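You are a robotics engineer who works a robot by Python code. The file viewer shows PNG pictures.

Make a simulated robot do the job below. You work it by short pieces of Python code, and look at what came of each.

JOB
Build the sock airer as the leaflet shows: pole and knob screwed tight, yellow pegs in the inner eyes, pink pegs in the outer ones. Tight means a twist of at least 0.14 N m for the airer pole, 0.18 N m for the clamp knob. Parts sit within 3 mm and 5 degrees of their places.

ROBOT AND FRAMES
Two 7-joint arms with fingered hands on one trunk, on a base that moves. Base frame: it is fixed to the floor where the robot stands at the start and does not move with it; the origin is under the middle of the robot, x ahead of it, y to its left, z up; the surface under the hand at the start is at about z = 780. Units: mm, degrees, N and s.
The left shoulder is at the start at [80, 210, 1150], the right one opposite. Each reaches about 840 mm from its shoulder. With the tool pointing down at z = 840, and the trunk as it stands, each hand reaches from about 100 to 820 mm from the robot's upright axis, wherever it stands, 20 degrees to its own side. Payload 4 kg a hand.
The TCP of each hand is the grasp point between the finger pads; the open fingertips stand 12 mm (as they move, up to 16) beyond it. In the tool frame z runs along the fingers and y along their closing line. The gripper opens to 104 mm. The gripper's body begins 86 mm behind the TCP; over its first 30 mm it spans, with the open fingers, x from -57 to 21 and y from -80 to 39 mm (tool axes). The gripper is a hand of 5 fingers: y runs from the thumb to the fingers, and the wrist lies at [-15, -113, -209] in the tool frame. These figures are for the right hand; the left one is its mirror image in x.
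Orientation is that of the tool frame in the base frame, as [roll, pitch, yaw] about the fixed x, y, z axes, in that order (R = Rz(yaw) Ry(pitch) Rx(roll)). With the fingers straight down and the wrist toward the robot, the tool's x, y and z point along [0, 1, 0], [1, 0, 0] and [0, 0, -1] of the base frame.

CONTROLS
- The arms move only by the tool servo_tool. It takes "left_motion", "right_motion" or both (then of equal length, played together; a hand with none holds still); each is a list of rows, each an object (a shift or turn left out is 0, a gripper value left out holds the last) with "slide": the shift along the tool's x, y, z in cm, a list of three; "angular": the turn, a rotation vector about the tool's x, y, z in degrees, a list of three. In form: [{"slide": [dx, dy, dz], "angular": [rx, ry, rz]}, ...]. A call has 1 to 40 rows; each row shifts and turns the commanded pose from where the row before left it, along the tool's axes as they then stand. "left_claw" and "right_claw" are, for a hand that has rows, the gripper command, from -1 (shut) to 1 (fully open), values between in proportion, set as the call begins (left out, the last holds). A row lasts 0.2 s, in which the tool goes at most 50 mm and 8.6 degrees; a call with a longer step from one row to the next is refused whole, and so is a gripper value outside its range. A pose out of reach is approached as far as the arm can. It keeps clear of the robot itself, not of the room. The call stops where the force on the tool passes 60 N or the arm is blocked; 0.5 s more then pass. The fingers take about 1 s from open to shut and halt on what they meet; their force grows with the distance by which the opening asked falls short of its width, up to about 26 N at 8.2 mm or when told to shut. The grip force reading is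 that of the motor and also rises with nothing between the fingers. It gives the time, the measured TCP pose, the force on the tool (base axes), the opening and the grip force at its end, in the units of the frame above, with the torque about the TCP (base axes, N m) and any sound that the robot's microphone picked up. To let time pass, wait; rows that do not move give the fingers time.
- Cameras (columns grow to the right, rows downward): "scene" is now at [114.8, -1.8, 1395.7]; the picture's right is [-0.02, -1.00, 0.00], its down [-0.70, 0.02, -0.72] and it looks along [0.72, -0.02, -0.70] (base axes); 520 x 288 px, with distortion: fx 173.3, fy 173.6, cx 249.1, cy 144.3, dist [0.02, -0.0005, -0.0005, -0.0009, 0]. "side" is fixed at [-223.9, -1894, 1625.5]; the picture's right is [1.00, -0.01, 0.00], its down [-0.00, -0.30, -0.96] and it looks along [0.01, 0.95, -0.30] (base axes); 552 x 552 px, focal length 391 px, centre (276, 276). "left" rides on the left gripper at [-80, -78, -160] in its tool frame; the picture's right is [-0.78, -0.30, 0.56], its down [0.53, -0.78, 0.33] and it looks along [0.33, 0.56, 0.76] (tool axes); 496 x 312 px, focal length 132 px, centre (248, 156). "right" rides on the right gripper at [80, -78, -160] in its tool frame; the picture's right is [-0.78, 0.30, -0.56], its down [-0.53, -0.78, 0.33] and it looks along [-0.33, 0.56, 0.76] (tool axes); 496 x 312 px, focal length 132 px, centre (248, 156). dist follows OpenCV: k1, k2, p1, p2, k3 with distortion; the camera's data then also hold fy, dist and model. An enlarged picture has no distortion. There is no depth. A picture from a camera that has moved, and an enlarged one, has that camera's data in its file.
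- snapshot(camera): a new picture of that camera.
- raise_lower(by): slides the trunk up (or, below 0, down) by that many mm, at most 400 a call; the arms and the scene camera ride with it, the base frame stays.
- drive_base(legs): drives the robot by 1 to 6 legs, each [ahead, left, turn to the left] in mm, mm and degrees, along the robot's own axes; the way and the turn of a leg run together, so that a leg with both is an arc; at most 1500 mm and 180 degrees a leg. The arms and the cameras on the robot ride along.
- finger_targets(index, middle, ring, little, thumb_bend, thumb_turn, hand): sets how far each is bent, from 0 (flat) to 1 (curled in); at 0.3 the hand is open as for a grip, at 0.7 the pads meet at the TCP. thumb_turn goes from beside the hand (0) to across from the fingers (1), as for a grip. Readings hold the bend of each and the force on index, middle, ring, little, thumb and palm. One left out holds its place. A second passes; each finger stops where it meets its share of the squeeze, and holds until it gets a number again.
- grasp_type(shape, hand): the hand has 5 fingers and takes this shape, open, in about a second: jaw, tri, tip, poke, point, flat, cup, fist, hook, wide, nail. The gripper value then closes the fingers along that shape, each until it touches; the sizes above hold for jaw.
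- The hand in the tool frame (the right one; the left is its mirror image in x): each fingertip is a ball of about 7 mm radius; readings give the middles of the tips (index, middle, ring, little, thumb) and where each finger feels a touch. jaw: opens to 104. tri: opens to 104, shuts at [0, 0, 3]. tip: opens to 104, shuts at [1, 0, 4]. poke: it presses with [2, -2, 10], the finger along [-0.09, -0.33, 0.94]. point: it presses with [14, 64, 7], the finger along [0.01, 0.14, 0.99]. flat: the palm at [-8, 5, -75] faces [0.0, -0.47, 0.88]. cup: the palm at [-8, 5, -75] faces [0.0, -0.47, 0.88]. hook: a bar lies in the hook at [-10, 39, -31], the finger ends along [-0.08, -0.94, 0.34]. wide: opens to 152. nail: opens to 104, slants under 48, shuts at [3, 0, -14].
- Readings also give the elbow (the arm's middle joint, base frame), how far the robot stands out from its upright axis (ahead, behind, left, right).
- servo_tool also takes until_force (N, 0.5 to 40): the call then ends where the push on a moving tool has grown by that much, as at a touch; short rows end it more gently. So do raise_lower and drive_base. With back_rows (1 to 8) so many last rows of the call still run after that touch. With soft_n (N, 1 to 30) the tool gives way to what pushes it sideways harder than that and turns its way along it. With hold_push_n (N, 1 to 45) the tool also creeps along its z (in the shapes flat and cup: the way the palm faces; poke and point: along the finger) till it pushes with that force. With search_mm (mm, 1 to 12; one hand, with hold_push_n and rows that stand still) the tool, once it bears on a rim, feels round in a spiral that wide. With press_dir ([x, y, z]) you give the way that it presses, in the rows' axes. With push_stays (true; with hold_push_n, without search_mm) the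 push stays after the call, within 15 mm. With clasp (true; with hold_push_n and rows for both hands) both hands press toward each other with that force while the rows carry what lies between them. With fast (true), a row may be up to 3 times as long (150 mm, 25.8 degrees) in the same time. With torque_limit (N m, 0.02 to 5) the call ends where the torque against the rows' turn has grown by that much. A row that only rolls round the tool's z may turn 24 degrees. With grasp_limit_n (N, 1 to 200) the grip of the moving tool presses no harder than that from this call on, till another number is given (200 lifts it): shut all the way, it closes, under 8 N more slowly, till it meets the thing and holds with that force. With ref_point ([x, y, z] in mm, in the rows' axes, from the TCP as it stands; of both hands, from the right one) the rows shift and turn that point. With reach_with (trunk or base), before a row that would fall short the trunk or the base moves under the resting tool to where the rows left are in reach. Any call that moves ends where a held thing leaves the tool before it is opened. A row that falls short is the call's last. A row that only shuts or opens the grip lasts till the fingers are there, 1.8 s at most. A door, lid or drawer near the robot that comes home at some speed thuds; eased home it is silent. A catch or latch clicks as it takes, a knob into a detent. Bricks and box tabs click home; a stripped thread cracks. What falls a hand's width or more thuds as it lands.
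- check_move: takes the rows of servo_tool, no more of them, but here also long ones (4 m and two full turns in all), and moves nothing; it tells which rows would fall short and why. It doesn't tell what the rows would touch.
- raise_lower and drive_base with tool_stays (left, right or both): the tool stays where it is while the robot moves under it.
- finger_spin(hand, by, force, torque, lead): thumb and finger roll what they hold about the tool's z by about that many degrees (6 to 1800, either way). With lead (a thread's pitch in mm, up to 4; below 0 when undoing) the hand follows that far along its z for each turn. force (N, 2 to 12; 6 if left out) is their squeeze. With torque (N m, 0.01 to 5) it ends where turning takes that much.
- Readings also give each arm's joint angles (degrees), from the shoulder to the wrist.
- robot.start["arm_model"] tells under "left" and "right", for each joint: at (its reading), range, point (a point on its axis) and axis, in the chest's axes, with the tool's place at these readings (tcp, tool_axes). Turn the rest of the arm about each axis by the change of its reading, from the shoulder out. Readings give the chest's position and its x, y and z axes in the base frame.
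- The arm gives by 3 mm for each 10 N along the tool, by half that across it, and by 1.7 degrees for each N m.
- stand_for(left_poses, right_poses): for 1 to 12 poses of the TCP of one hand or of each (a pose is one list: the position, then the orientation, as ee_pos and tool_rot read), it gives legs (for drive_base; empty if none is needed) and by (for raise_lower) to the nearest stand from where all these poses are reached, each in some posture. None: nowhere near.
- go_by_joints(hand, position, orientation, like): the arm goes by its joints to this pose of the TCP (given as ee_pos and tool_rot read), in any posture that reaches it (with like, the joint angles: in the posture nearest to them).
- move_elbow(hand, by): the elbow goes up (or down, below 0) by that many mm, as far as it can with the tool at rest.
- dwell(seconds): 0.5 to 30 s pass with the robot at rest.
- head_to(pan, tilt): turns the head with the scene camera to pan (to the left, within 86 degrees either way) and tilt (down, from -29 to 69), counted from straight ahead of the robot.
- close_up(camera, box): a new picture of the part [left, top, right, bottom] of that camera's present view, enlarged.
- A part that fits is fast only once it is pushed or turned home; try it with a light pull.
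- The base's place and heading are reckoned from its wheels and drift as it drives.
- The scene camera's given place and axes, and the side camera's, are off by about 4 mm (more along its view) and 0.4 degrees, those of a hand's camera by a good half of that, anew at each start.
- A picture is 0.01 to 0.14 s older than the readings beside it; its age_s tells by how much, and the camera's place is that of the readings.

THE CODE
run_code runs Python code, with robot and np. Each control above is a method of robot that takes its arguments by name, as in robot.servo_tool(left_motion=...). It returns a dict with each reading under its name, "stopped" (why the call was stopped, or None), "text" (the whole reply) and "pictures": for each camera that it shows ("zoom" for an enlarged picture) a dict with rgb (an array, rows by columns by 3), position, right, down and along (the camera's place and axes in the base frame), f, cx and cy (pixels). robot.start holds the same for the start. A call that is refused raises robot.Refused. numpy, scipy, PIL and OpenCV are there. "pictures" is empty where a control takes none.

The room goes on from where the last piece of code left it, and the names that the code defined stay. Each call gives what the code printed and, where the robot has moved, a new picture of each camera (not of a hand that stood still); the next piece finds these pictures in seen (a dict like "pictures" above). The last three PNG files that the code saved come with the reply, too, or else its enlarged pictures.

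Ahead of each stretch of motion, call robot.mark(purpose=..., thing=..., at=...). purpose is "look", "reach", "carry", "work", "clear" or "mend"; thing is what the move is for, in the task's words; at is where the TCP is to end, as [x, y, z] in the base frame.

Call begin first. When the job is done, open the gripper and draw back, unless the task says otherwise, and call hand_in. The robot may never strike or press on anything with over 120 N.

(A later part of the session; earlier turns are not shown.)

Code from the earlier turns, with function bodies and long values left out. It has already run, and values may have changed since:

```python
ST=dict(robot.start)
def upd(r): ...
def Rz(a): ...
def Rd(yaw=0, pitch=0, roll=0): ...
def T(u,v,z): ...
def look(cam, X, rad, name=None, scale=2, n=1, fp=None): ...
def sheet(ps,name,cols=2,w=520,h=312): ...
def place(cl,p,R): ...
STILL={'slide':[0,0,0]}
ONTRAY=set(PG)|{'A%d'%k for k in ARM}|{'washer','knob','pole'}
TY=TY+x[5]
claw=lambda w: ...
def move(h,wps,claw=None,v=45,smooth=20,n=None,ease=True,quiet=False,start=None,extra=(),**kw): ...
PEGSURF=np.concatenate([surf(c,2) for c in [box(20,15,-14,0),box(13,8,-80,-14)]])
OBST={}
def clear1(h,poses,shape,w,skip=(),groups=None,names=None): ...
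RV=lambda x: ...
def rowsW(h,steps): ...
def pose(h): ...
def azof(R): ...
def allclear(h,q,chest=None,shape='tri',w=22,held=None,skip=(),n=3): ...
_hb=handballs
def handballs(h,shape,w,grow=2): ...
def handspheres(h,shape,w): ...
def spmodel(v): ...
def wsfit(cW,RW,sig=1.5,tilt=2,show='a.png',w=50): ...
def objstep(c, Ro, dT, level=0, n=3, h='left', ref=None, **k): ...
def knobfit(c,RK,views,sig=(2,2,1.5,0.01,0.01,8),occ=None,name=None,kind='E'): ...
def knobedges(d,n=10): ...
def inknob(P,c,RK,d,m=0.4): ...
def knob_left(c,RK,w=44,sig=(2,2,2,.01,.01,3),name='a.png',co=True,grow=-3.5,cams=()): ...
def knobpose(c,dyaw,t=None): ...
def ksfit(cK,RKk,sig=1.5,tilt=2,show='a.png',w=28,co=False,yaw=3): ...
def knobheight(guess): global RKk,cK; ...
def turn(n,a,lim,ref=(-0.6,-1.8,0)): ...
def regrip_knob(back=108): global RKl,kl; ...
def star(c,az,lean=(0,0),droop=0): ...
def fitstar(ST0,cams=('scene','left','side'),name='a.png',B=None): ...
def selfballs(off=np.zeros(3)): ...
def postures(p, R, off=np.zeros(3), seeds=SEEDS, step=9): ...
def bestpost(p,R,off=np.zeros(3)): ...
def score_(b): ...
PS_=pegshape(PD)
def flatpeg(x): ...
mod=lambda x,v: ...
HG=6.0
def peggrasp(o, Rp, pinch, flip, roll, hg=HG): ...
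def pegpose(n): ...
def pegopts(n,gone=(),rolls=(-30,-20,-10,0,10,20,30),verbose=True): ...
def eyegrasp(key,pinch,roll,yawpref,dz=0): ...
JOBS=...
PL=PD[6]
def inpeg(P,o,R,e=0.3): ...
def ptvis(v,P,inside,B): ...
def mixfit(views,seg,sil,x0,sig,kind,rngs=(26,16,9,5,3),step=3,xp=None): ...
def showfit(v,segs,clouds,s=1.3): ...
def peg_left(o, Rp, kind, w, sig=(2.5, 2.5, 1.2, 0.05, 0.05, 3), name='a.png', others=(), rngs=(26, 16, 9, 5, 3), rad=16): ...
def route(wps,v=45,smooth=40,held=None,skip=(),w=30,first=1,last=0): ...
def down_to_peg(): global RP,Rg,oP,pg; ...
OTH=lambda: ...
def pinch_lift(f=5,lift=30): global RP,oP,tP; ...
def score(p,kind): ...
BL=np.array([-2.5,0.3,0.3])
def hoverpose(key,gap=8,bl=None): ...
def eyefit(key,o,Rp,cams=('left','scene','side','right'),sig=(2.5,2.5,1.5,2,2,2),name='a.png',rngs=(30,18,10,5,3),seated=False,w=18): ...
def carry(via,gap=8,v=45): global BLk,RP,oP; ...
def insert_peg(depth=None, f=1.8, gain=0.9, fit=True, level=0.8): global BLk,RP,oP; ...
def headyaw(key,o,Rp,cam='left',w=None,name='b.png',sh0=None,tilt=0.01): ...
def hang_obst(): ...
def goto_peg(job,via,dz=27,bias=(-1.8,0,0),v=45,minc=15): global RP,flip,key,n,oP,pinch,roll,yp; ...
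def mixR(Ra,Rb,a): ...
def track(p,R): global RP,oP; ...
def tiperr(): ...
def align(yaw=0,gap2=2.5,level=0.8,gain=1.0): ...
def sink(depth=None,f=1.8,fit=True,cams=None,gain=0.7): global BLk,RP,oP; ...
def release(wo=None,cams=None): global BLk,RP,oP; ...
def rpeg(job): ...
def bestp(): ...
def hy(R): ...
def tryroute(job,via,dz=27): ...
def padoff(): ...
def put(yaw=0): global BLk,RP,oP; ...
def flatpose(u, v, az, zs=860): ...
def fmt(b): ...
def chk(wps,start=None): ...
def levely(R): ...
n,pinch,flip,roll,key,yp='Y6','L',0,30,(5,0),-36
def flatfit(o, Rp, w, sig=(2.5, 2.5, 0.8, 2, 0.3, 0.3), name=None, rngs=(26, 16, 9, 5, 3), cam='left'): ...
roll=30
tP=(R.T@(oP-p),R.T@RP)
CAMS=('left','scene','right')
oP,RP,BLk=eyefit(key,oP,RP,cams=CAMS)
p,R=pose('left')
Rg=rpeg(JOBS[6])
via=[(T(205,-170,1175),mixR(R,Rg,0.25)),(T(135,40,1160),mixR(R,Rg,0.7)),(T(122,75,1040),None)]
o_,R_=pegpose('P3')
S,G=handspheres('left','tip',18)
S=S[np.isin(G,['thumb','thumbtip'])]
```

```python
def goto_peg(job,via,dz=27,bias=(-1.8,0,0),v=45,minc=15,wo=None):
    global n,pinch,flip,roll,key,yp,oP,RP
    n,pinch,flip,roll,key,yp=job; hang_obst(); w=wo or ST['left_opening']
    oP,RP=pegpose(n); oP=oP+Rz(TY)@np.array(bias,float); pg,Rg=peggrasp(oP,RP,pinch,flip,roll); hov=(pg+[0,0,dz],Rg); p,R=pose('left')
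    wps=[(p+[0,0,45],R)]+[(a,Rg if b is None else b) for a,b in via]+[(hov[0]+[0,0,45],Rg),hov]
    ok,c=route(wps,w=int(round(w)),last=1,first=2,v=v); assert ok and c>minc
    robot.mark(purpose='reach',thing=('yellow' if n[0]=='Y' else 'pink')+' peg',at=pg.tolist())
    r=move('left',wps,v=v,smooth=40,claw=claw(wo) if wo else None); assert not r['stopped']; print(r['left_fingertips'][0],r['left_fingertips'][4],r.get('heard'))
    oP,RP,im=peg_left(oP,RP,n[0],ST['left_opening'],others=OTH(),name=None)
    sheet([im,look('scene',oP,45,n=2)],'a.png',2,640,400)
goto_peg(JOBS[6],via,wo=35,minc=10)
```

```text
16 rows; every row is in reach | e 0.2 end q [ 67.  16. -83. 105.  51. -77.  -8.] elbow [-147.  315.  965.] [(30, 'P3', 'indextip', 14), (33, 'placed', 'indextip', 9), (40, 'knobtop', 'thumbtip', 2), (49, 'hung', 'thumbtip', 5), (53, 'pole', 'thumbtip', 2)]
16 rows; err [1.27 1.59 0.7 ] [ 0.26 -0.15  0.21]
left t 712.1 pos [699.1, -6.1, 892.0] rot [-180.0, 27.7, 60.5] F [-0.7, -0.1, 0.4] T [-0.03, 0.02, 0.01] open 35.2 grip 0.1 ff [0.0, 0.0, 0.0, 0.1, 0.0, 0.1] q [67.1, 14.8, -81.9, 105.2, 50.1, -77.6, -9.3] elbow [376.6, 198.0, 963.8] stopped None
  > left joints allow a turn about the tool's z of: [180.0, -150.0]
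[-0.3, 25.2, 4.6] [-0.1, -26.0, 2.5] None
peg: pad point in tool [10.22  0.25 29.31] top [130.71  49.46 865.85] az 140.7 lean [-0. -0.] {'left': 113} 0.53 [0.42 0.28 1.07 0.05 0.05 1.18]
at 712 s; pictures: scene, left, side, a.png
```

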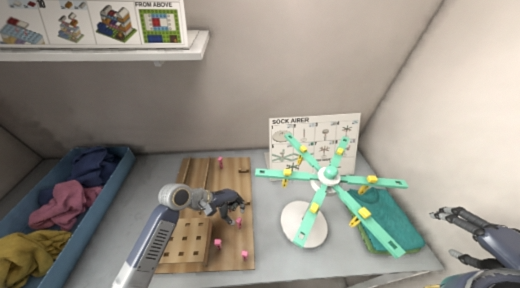

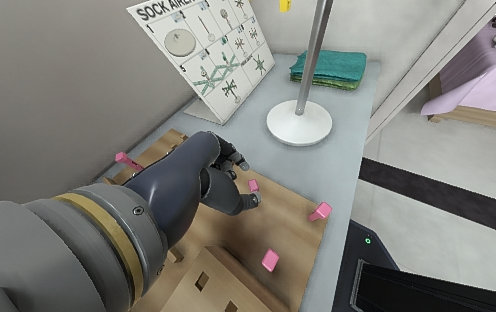

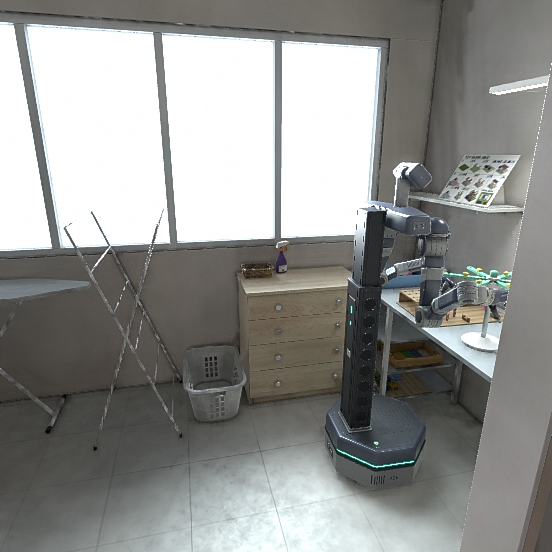

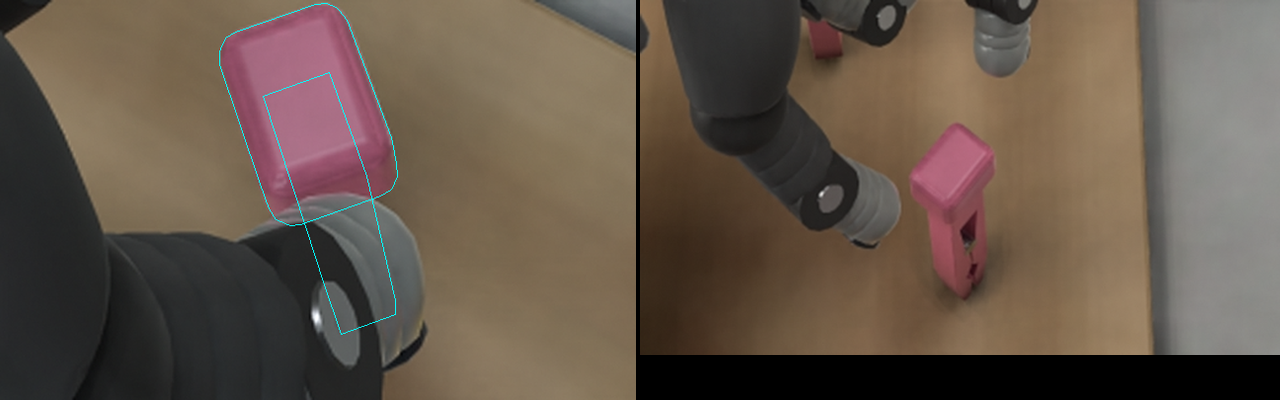

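```python
down_to_peg(); d=padoff(); print(d)
```

```text
[-0.3, 25.2, 4.6] [-0.1, -26.0, 2.5] 35.2 None None None
peg: pad point in tool [ 0.5  -1.08  3.56] top [129.69  50.35 865.88] az 140.6 lean [ 0. -0.] {'left': 148} 0.45 [0.35 0.22 0.81 0.05 0.05 0.73]
[ 0.5  -0.18  0.06]
at 714 s; pictures: scene, left, side, a.png
```

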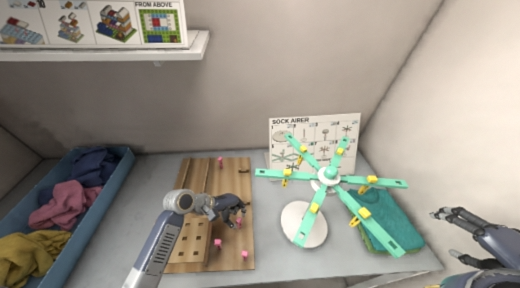

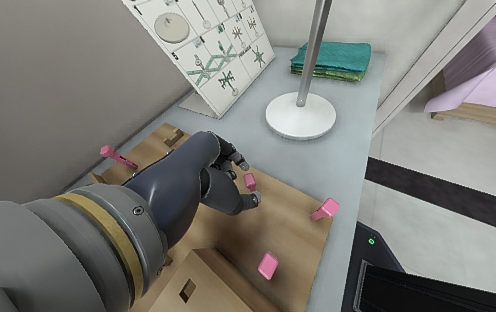

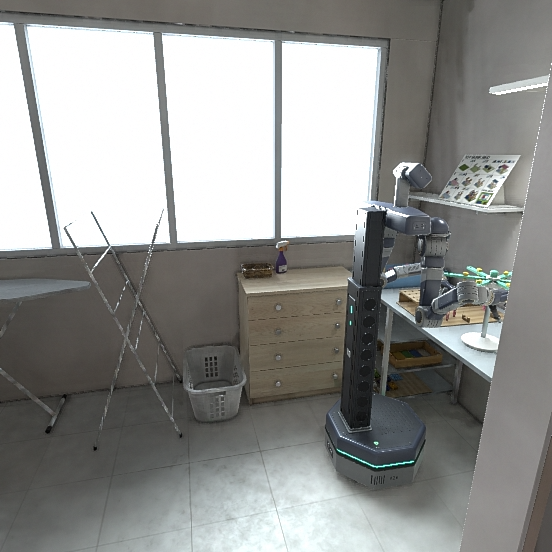

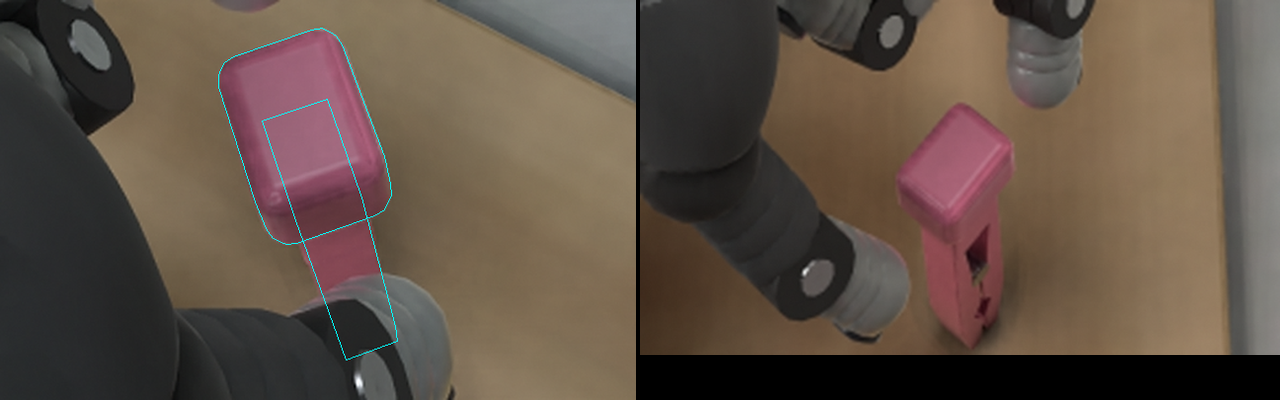

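```python
def peg_two(o,Rp,kind,w,sig=(1.2,1.5,.8,4,4,3),rngs=(36,24,14,9,5,3),off=None):
    off=-BL if off is None else off; h=np.array([0,0,-7.]); others=OTH()
    inside=(lambda P:np.any([inpeg(P,*pp,-1) for pp in others],0)) if others else None
    v1=look('left',[o,o-Rp[:,2]*PL],18,n=2); B1=_hb('left','tip',w,-0.5); v1['k_']=0; v1['vis']=lambda P,x:ptvis(v1,P,inside,B1)
    v2=look('scene',[o+off,o+off-Rp[:,2]*PL],18,n=2); B2=handballs('left','tip',w,1); B2[:,:3]+=off; v2['k_']=1; v2['vis']=lambda P,x:ptvis(v2,P,inside,B2)
    ps=lambda x:(o+x[:3]+Rp@h-Rp@RV(x[3:6])@h,Rp@RV(x[3:6]))
    sil=lambda x,v:place(PS_,ps(x)[0]+(off+x[6:9])*v['k_'],ps(x)[1])
    x,info=mixfit([v1,v2],None,sil,np.zeros(9),list(sig)+[1.8,1.8,1.2],kind,rngs=rngs); o2,R2=ps(x); p,R=pose('left')
    print('peg: pad point in tool',R.T@(o2-R2[:,2]*HG-p),'az %.1f'%azof(R2),'lean',np.degrees(Rz(-TY)@R2[:,2])[:2],info['peg'],info['med'],info['sd'][:6],'shift',x[6:])
    sheet([showfit(v,[],sil(x,v)) for v in (v1,v2)],'a.png',2,640,400); return o2,R2
def pinch_lift(f=5,lift=30):
    global oP,RP,tP
    r=upd(robot.servo_tool(left_motion=[STILL],left_claw=-1,grasp_limit_n=f))
    for i in range(3):
        if min(ST['left_finger forces'][0],ST['left_finger forces'][4])>0.5*f: break
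        r=upd(robot.servo_tool(left_motion=[STILL]*2))
    print(i,r['left_finger forces'],r['left_opening'],r['left_fingertips'][0],r['left_fingertips'][4],r.get('left_touch'),r.get('heard'))
    assert min(ST['left_finger forces'][0],ST['left_finger forces'][4])>1.5
    p,R=pose('left'); tP=(R.T@(oP-p),R.T@RP); robot.mark(purpose='carry',thing=('yellow' if n[0]=='Y' else 'pink')+' peg into its eye',at=eyegrasp(key,pinch,roll,yp)[0].tolist())
    ONTRAY.discard(n); OBST.pop(n,None); off=pegpose(n)[0]-oP
    r=upd(robot.servo_tool(left_motion=rowsW('left',[(0,0,lift*a) for a in (0.2,0.45,0.35)]))); print(r['left_finger forces'],r['left_opening'],r['left_fingertips'][0],r['left_fingertips'][4],r.get('heard'))
    p,R=pose('left'); oP,RP=peg_two(p+R@tP[0],R@tP[1],n[0],18 if pinch=='L' else 13,off=off); tP=(R.T@(oP-p),R.T@RP)
pinch_lift()
p,R=pose('left'); hp=hoverpose(key,10); Rh=hp[1]
via=[(p+[0,0,70],R),(T(122,80,1080),Rh),(T(140,50,1208),Rh),(T(235,-200,1222),Rh)]
route(via+[(hp[0]+[0,0,16],hp[1]),hp,(hp[0]-[0,0,75],hp[1])],held=PEGSURF@tP[1].T+tP[0],w=20,last=4)
```

```text
0 [5.5, 0.0, 0.0, 0.1, 5.5, 0.1] 14.8 [0.5, 15.6, 3.8] [0.0, -15.1, 3.2] [[-0.3, 11.6, 4.2], None, None, None, [-0.6, -8.5, 3.4]] None
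[5.6, 0.1, 0.1, 0.0, 5.6, 0.0] 13.5 [0.5, 15.6, 3.8] [0.0, -15.1, 3.2] None
peg: pad point in tool [0.19 0.58 3.49] az 138.9 lean [ 1.23 -1.45] {'left': 110, 'scene': 110} 0.2 [0.34 0.22 0.7  0.25 0.35 0.9 ] shift [0.63 0.15 0.13]
19 rows; every row is in reach | e 0.3 end q [-30.  83. -55.  31.  65. -56.  27.] elbow [ 105.  100. 1210.] [(29, 'hung', 'held', 14), (36, 'placed', 'held', 8), (61, 'knobtop', 'held', 12), (65, 'P4', 'held', 1), (75, 'P2', 'held', 1)]
at 717 s; pictures: scene, left, side, a.png
```

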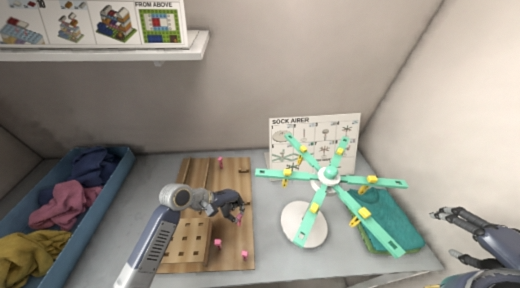

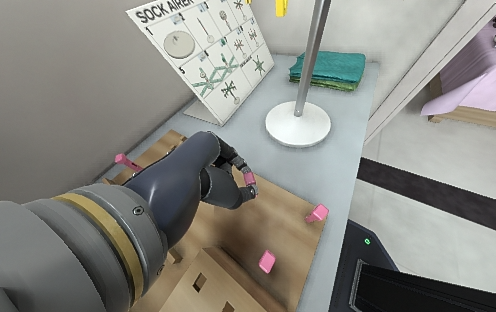

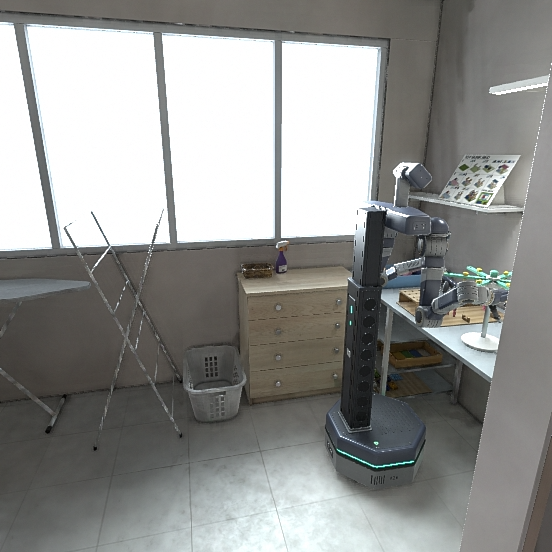

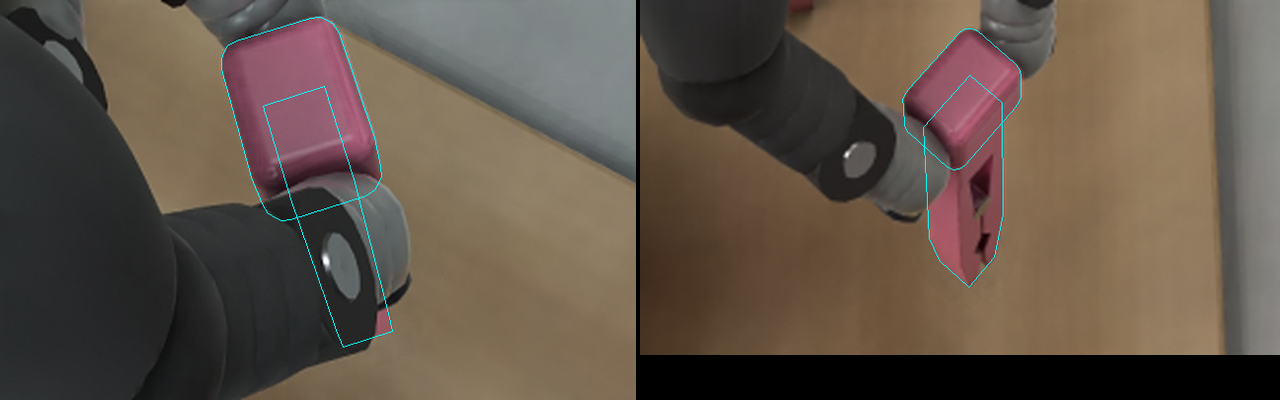

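```python
def carry(via,gap=9,v=45):
    global oP,RP,BLk
    hp=hoverpose(key,gap); wps=via+[(hp[0]+[0,0,16],hp[1]),hp]
    ok,c=route(wps,held=PEGSURF@tP[1].T+tP[0],w=20,last=2,v=v); assert ok and c>12
    r=move('left',wps,v=v,smooth=40); assert not r['stopped']; print(r['left_fingertips'][0],r['left_fingertips'][4],r.get('heard'))
    p,R=pose('left'); oP,RP,BLk=eyefit(key,p+R@tP[0]-BL,R@tP[1],cams=CAMS); print('BLk',BLk)
CAMS=('left','scene','right'); carry(via,gap=10); yw=headyaw(key,oP,RP,name=None)[0]
```

```text
18 rows; every row is in reach | e 0.2 end q [-32.  92. -53.  26.  67. -62.  26.] elbow [ 102.   88. 1256.] [(23, 'hung', 'held', 15), (30, 'placed', 'held', 15), (63, 'knobtop', 'held', 12), (65, 'P4', 'held', 1), (75, 'P2', 'held', 1)]
18 rows; err [ 2.57  3.5  -0.03] [-0.28  0.06 -0.06]
left t 721.5 pos [921.7, -333.4, 1181.1] rot [177.8, 28.3, 63.6] F [0.0, -0.5, 0.0] T [0.0, -0.01, -0.02] open 13.4 grip 4.7 ff [5.2, 0.0, 0.1, 0.0, 5.3, 0.1] q [-31.1, 91.5, -51.6, 26.7, 66.5, -61.8, 25.9] elbow [665.1, 25.9, 1250.7] stopped None
  > left joints allow a turn about the tool's z of: [30.0, -30.0]
[0.5, 15.6, 3.8] [-0.8, -15.0, 3.5] None
tip-eye (out,left,up) [1.   3.6  7.23] top-eye [ 2.41  4.88 86.95] axis at eye [0.87 3.48] lean [1.01 0.92] yaw 2.1
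   {'left': 80, 'scene': 108, 'right': 125} {'left': 71, 'scene': 120, 'right': 191} 0.35 sd [0.79 0.4  0.56 0.28 0.45 1.02] shifts [-1.61 -0.37  0.64  0.25  0.44  0.01  0.56  0.48  3.81]
BLk [-4.11 -0.07  0.94]
left (5, 1) yaw 1.9 top-eye [ 2.38  4.69 87.17] {'left': 12} {'left': 184} 0.34 sd 0.17
at 722 s; pictures: scene, left, side, a.png
```

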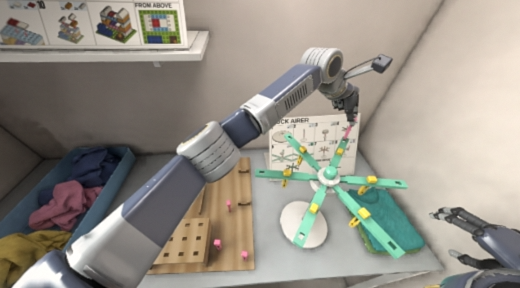

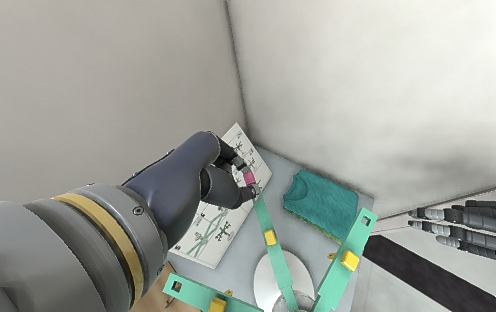

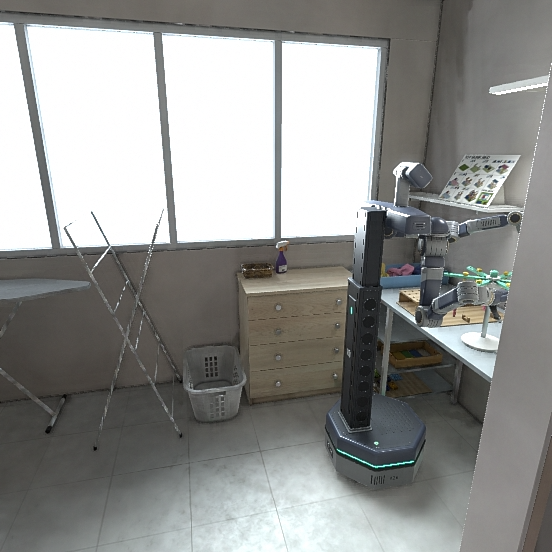

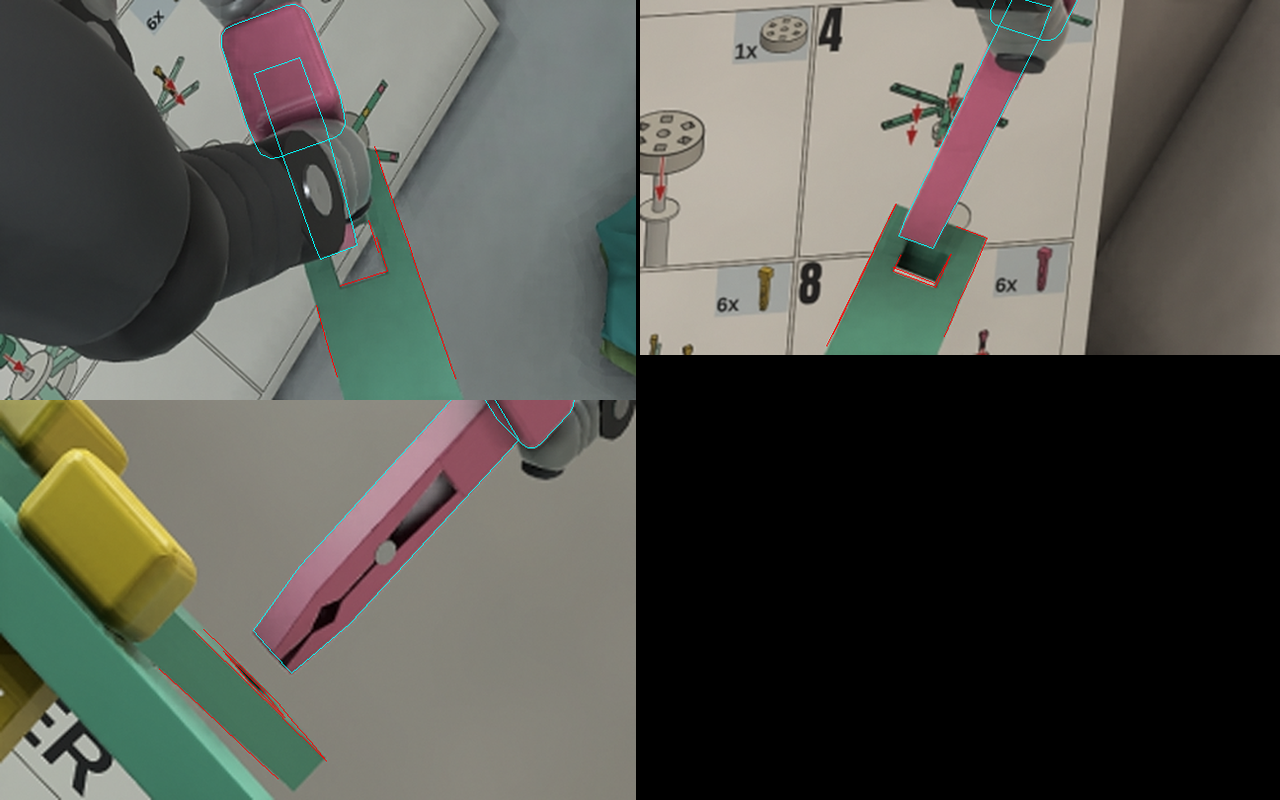

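```python
def put(yaw=0,gap2=3):
    global oP,RP,BLk
    e=tiperr()
    if abs(e[1])>1.3 or abs(e[0])>2.5 or abs(yaw)>1.5 or np.degrees(np.linalg.norm(RP[:2,2]))>2:
        align(yaw,gap2=gap2,gain=0.9); oP,RP,BLk=eyefit(key,oP,RP,cams=CAMS); e=tiperr()
        if abs(e[1])>1.3 or abs(e[0])>2.8: print('not centred'); return False
    sink(gain=0.8); print(headyaw(key,oP,RP,name=None)[0]); return True
put(1.9)
```

```text
align rv [ 0.29 -1.06 -1.9 ] tip now [1.16 0.45 0.4 ] None [0.5, 15.6, 3.8] [-0.8, -15.0, 3.5]
tip-eye (out,left,up) [ 0.09 -0.86  2.27] top-eye [ 0.43 -0.57 82.  ] axis at eye [ 0.08 -0.87] lean [0.24 0.2 ] yaw 1.3
   {'left': 56, 'scene': 99, 'right': 95} {'left': 73, 'scene': 134, 'right': 204} 0.27 sd [0.6  0.33 0.3  0.25 0.37 0.96] shifts [ 0.82  0.61 -0.03  0.23  0.43 -0.01 -0.13  0.83  3.84]
17 rows; sank 63.2 of 68.7 side err [-0.72 -1.37] stopped in row 17 (lef [-0.2, 0.0, 1.2] [5.3, 0.0, 0.0, 0.1, 5.9, 0.1] [[0.1, 11.1, 4.0], None, None, None, [-0.2, -10.2, 3.8]] None
tip-eye (out,left,up) [  0.28  -0.9  -61.3 ] top-eye [ 0.77 -0.08 18.42] axis at eye [ 0.65 -0.27] lean [0.35 0.59] yaw 0.8
   {'left': 45, 'scene': 93, 'right': 111} {'left': 74, 'scene': 26, 'right': 142} 0.33 sd [0.53 0.25 0.28 1.2  1.19 1.19] shifts [-0.92 -0.66  0.58  0.12  0.37 -0.14 -0.86 -0.13  3.26]
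left (5, 1) yaw -0.3 top-eye [ 0.35 -0.21 18.81] {'left': 95} {'left': 201} 0.84 sd 0.27
-0.2624166598782267
at 726 s; pictures: scene, left, side, a.png
```

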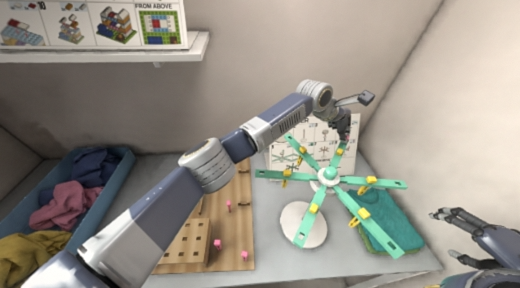

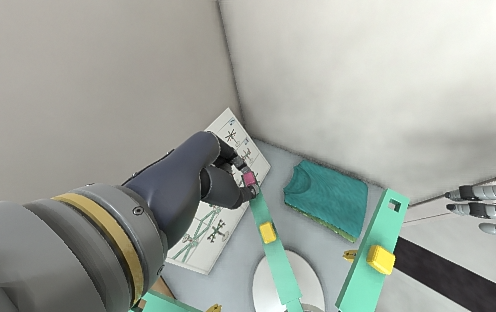

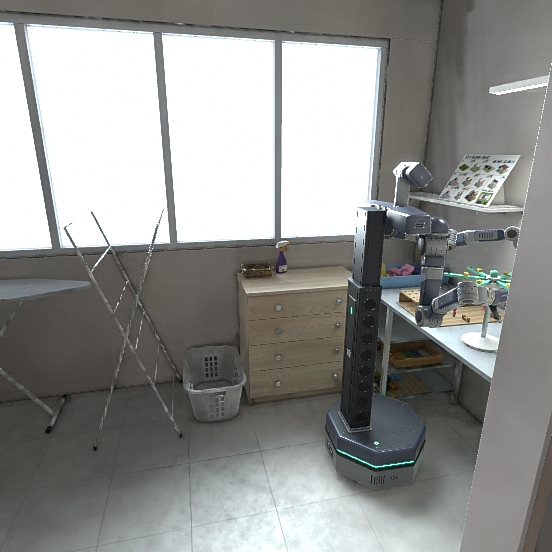

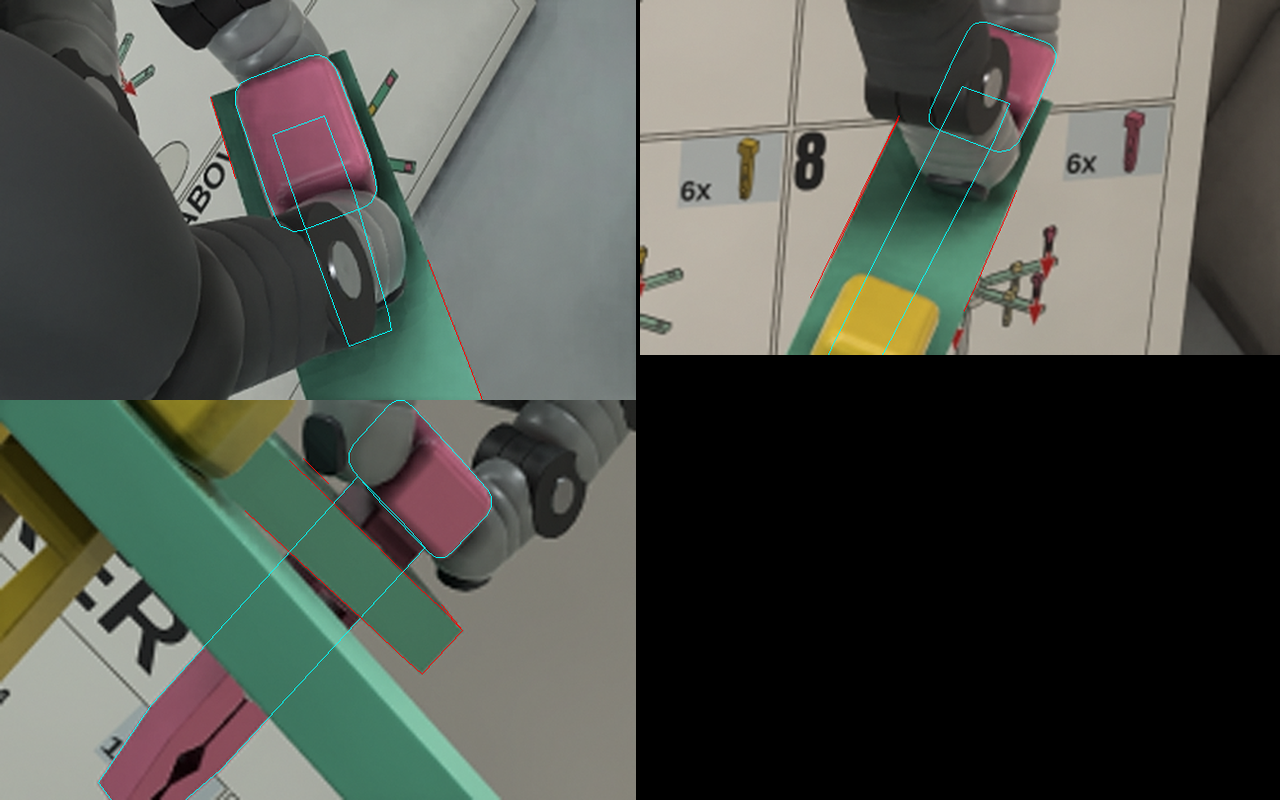

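```python
release(wo=32); headyaw(key,oP,RP,name=None)
hang_obst(); p,R=pose('left'); Rg=rpeg(JOBS[7])
via=[(T(225,-200,1170),mixR(R,Rg,0.2)),(T(105,-10,1170),mixR(R,Rg,0.65)),(T(60,40,1050),mixR(R,Rg,0.95))]
tryroute(JOBS[7],via); print(ST['left_opening'])
o_,R_=pegpose('P1'); g=peggrasp(o_,R_,'L',1,18); print(clear1('left',[g],'tip',33,skip=('P1',)),fmt(bestpost(*g)))
for dz in (0,76,100): print(fmt(bestpost(*eyegrasp((4,1),'L',18,-96,dz))))
a=eyegrasp((4,1),'L',18,-96,100); b=eyegrasp((4,1),'L',18,-96,0); print(chk([(p+[0,0,90],R),(T(130,-280,1215),a[1]),a,b]))
```

```text
34.9 [0.0, 0.0, 0.0, 0.0, 0.2, 0.0] None
tip-eye (out,left,up) [  0.38  -0.32 -65.69] top-eye [ 0.41 -0.33 14.05] axis at eye [ 0.41 -0.33] lean [ 0.02 -0.01] yaw 0.1
   {'left': 68, 'scene': 91, 'right': 101} {'left': 107, 'scene': 32, 'right': 166} 0.36 sd [0.55 0.32 0.2  0.69 0.66 1.5 ] shifts [-0.59 -0.68  0.94  0.12  0.33 -0.12 -0.51 -0.27  2.98]
left (5, 1) yaw -0.3 top-eye [-0.02 -0.33 14.55] {'left': 115} {'left': 353} 0.63 sd 0.17
every row is in reach
18 rows; every row is in reach | e 0.3 end q [  75.   36. -126.  119.   47.  -59.  -57.] elbow [-127.  417. 1022.] [(34, 'P1', 'indextip', 15), (44, 'hung', 'thumbtip', 2), (54, 'knobtop', 'thumbtip', 4), (55, 'placed', 'thumbtip', 2), (67, 'P2', 'thumbtip', 15)]
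34.9
(46.3, 'P2', 'thumb') ('q', [67.0, 43.0, -125.0, 119.0, 48.0, -53.0, -51.0], 'mg 22 self 152 air 151', [-92.0, 435.0, 1045.0])
('q', [-46.0, 94.0, -83.0, 36.0, 81.0, -56.0, -20.0], 'mg 30 self 68 air 102', [63.0, 32.0, 1274.0])
('q', [-49.0, 100.0, -75.0, 29.0, 79.0, -65.0, -25.0], 'mg 24 self 57 air 171', [48.0, 21.0, 1303.0])
('q', [-51.0, 102.0, -75.0, 25.0, 80.0, -67.0, -27.0], 'mg 22 self 52 air 180', [39.0, 17.0, 1316.0])
every row is in reach
at 728 s; pictures: scene, left, side, a.png
```

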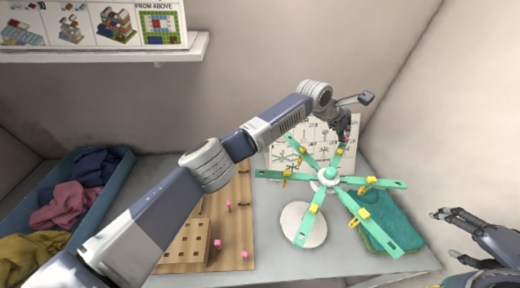

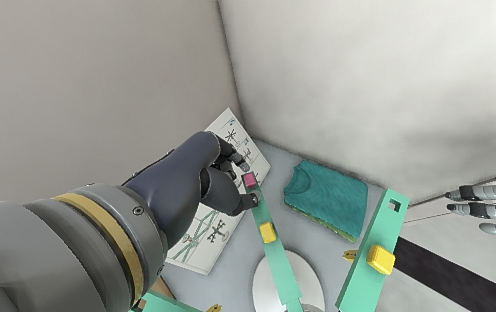

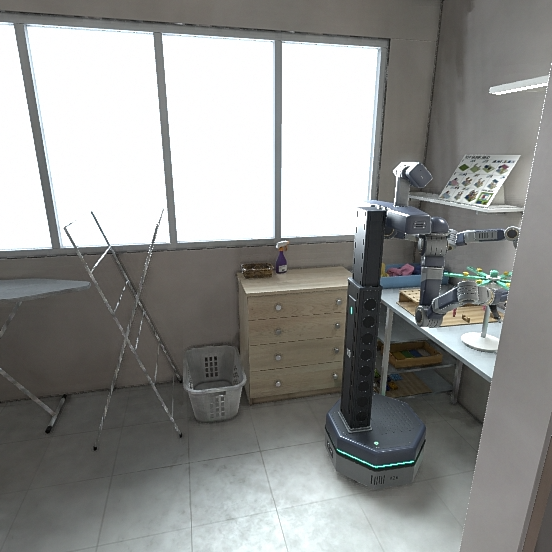

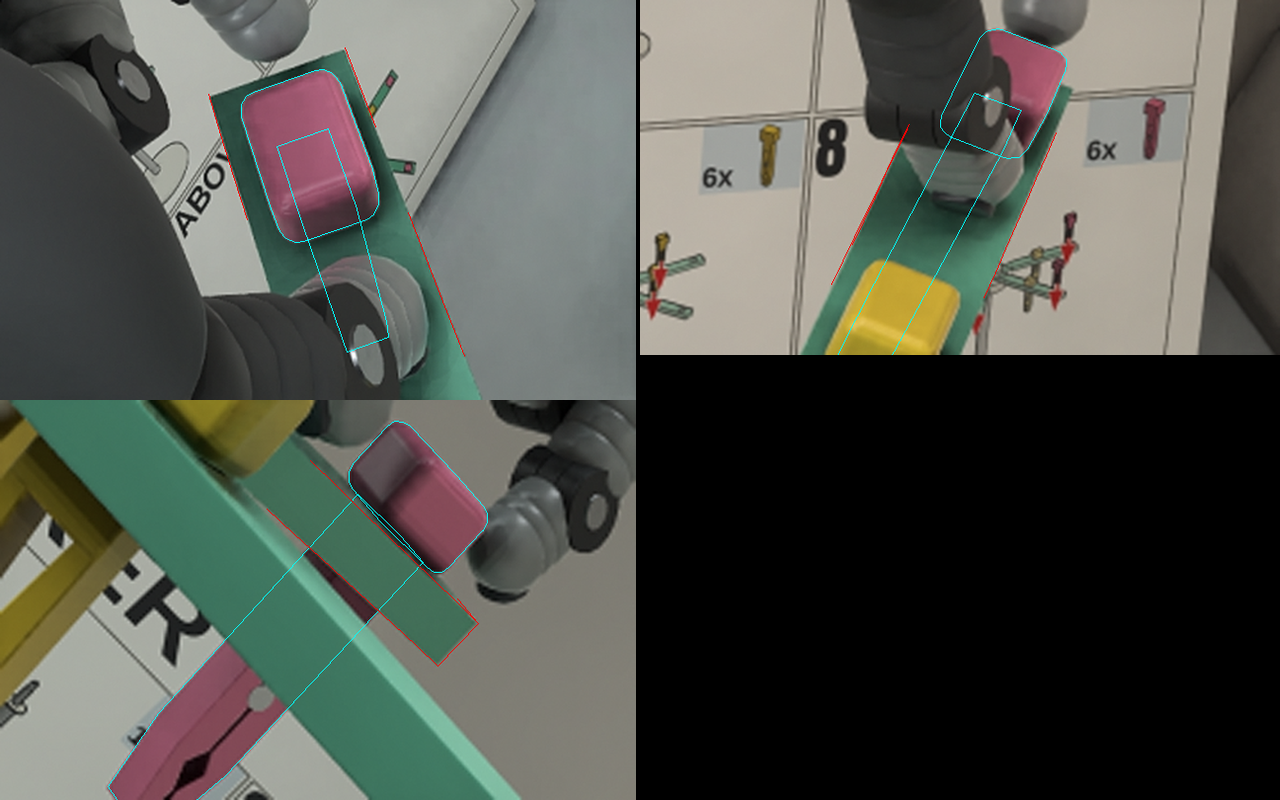

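```python
def fetch(job,via,wo=None,minc=15):
    goto_peg(job,via,wo=wo,minc=minc); p,R=pose('left'); d=oP-RP[:,2]*HG-p; print('hover offset',d)
    if np.linalg.norm(d[:2])<8 and abs(oP[2]-866)<2.5:
        down_to_peg(); d=padoff(); print('pad off',d)
fetch(JOBS[7],via,wo=36)
```

```text
17 rows; every row is in reach | e 0.2 end q [  73.   36. -122.  123.   48.  -64.  -55.] elbow [-122.  414. 1020.] [(31, 'P1', 'thumbtip', 15), (45, 'hung', 'thumbtip', 6), (54, 'knobtop', 'thumbtip', 4), (56, 'placed', 'thumbtip', 2), (61, 'P2', 'thumbtip', 15)]
17 rows; err [-1.57 -0.16 -1.5 ] [-0.08  0.11  0.21]
left t 732.3 pos [597.5, -46.4, 889.1] rot [179.9, -17.9, -7.1] F [0.2, 0.3, 0.4] T [-0.05, 0.01, 0.01] open 37.7 grip 0.1 ff [0.0, 0.1, 0.1, 0.1, 0.0, 0.0] q [70.3, 38.3, -120.7, 124.3, 48.1, -62.5, -51.8] elbow [397.1, 317.0, 1018.9] stopped None
  > left joints allow a turn about the tool's z of: [240.0, -30.0]
[-0.2, 25.4, 3.5] [0.0, -26.8, 3.9] None
peg: pad point in tool [-5.24  0.28 28.83] top [ 26.92  29.69 865.72] az 73.3 lean [-0.01 -0.01] {'left': 323} 0.33 [0.4  0.33 0.51 0.05 0.05 1.27]
hover offset [  3.8   -0.8  -29.05]
[-0.2, 25.4, 3.5] [0.0, -26.8, 3.9] 37.7 None None None
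peg: pad point in tool [-0.6  -1.82  3.92] top [ 27.49  31.06 865.85] az 73.3 lean [-0.01 -0.02] {'left': 322} 0.24 [0.41 0.32 0.44 0.05 0.05 0.84]
pad off [-0.6  -0.92  0.42]
at 734 s; pictures: scene, left, side, a.png
```

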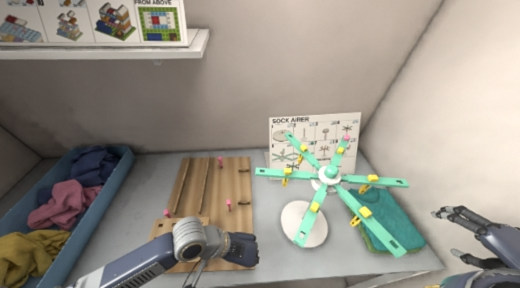

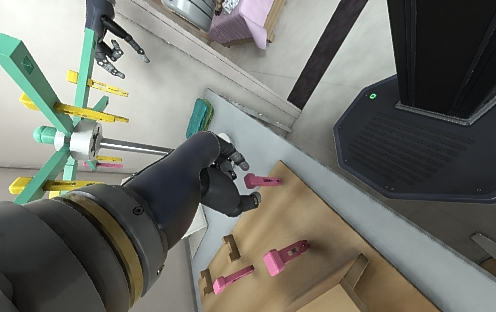

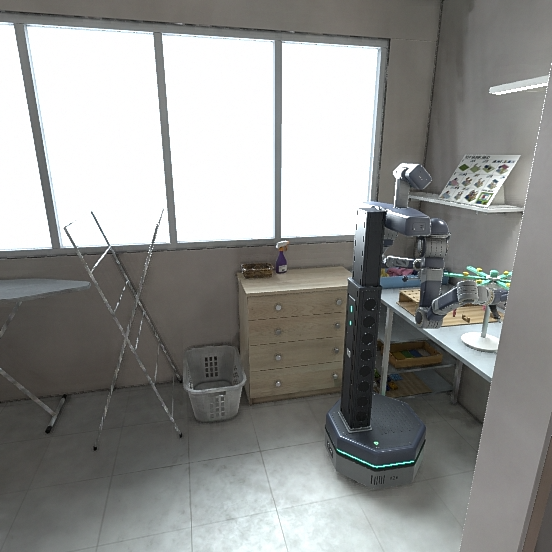

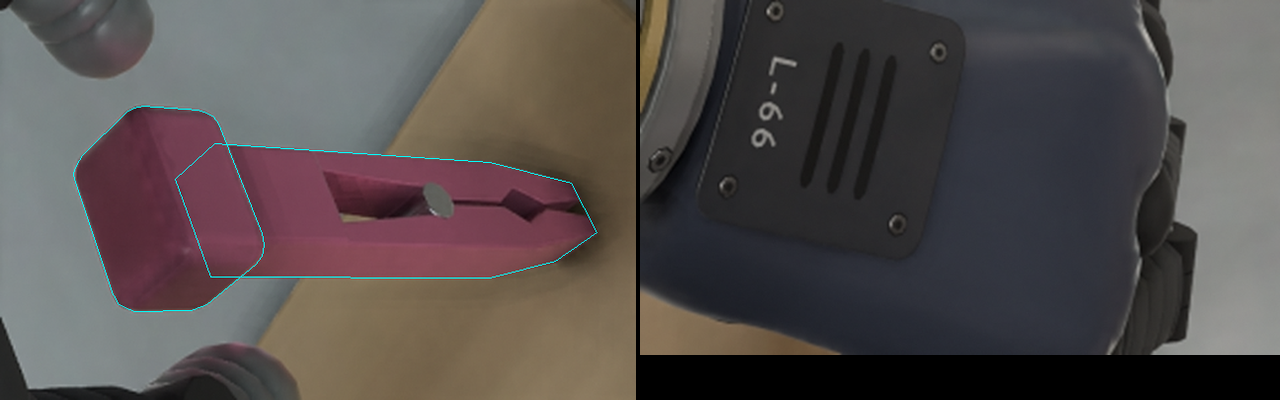

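```python
_peg_two=peg_two; TWO=False
def peg_two(o,Rp,kind,w,off=None):
    if TWO: return _peg_two(o,Rp,kind,w,off=off)
    o2,R2,im=peg_left(o,Rp,kind,w,sig=(1.2,1.5,.7,4,4,4),name=None,others=OTH(),rngs=(40,26,16,9,5,3),rad=20)
    sheet([im,look('side',[o2,o2-R2[:,2]*80],25,n=2)],'a.png',2,640,400); return o2,R2
pinch_lift()
p,R=pose('left'); hp=hoverpose(key,9); Rh=hp[1]
via=[(p+[0,0,70],R),(T(65,40,1080),Rh),(T(85,0,1210),Rh),(T(95,-200,1228),Rh),(T(115,-330,1225),Rh)]
route(via+[(hp[0]+[0,0,16],hp[1]),hp,(hp[0]-[0,0,75],hp[1])],held=PEGSURF@tP[1].T+tP[0],w=20,last=4)
```

```text
0 [3.7, 0.0, 0.0, 0.1, 3.6, 0.1] 18.3 [-0.4, 14.1, 4.3] [-0.2, -17.4, 2.2] [[-1.4, 9.8, 3.6], None, None, None, [0.1, -9.6, 3.2]] None
[4.5, 0.1, 0.1, 0.0, 4.5, 0.0] 15.9 [-0.4, 14.1, 4.3] [0.3, -17.1, 3.3] None
peg: pad point in tool [-0.13 -0.81  3.75] top [ 27.79  30.72 896.13] az 72.1 lean [ 0.43 -0.66] {'left': 257} 0.21 [0.51 0.44 0.51 0.34 0.26 1.86]
20 rows; every row is in reach | e 0.3 end q [-47.  88. -64.  37.  62. -63. -20.] elbow [  55.   26. 1231.] [(30, 'hung', 'held', 15), (37, 'knobtop', 'held', 12), (42, 'placed', 'held', 15), (48, 'pole', 'held', 12), (77, 'P2', 'held', 1)]
at 736 s; pictures: scene, left, side, a.png
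```

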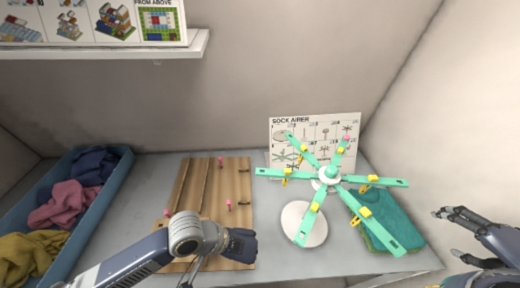

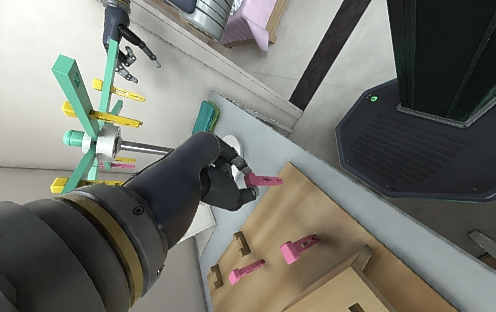

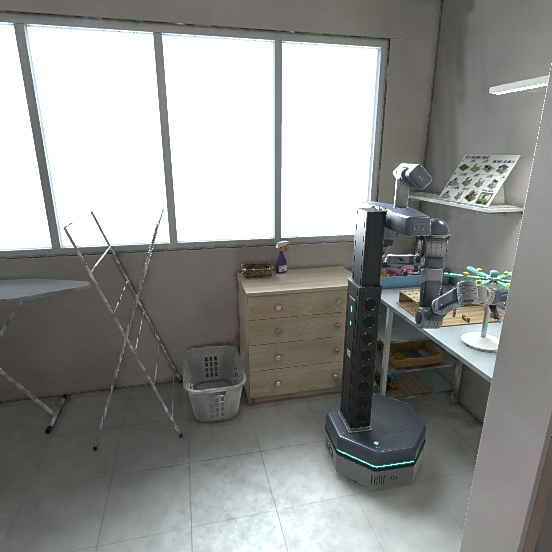

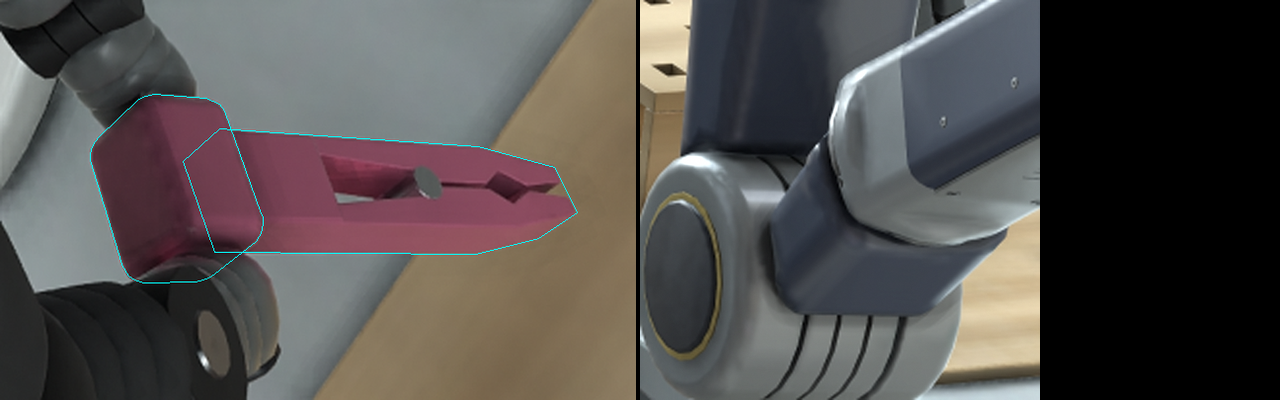

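```python
CAMS=('left','scene','right'); carry(via,gap=9); yw=headyaw(key,oP,RP,name=None)[0]
```

```text
18 rows; every row is in reach | e 0.2 end q [-50.  97. -62.  30.  65. -69. -24.] elbow [  42.   14. 1276.] [(29, 'hung', 'held', 15), (36, 'knobtop', 'held', 12), (36, 'placed', 'held', 15), (48, 'pole', 'held', 12), (77, 'P2', 'held', 1)]
18 rows; err [ 0.41 -0.15 -0.33] [-0.05 -0.2  -0.07]
left t 741.0 pos [764.4, -440.2, 1182.7] rot [179.6, -19.0, 4.0] F [0.3, 0.6, 0.5] T [-0.01, -0.04, -0.03] open 16.3 grip 5.5 ff [4.8, 0.1, 0.0, 0.0, 4.8, 0.1] q [-50.2, 96.7, -61.6, 30.5, 64.0, -68.8, -23.6] elbow [619.0, -58.7, 1273.5] stopped None
  > left joints allow a turn about the tool's z of: [10.0, -70.0]
[-0.5, 14.0, 4.2] [0.1, -16.9, 2.7] None
tip-eye (out,left,up) [ 1.21 -0.4   8.39] top-eye [ 1.16 -0.39 88.12] axis at eye [ 1.21 -0.4 ] lean [-0.03  0.01] yaw 2.1
   {'left': 159, 'scene': 185, 'right': 210} {'left': 240, 'scene': 203, 'right': 176} 0.26 sd [0.4  0.36 0.39 0.27 0.26 1.01] shifts [ 1.34  0.9  -0.03  0.15  0.08  0.05  1.8   1.43  3.61]
BLk [-1.16  1.2   0.27]
left (4, 1) yaw 2.7 top-eye [ 1.21 -0.39 88.13] {} {'left': 187} 0.31 sd 0.36
at 741 s; pictures: scene, left, side, a.png
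```

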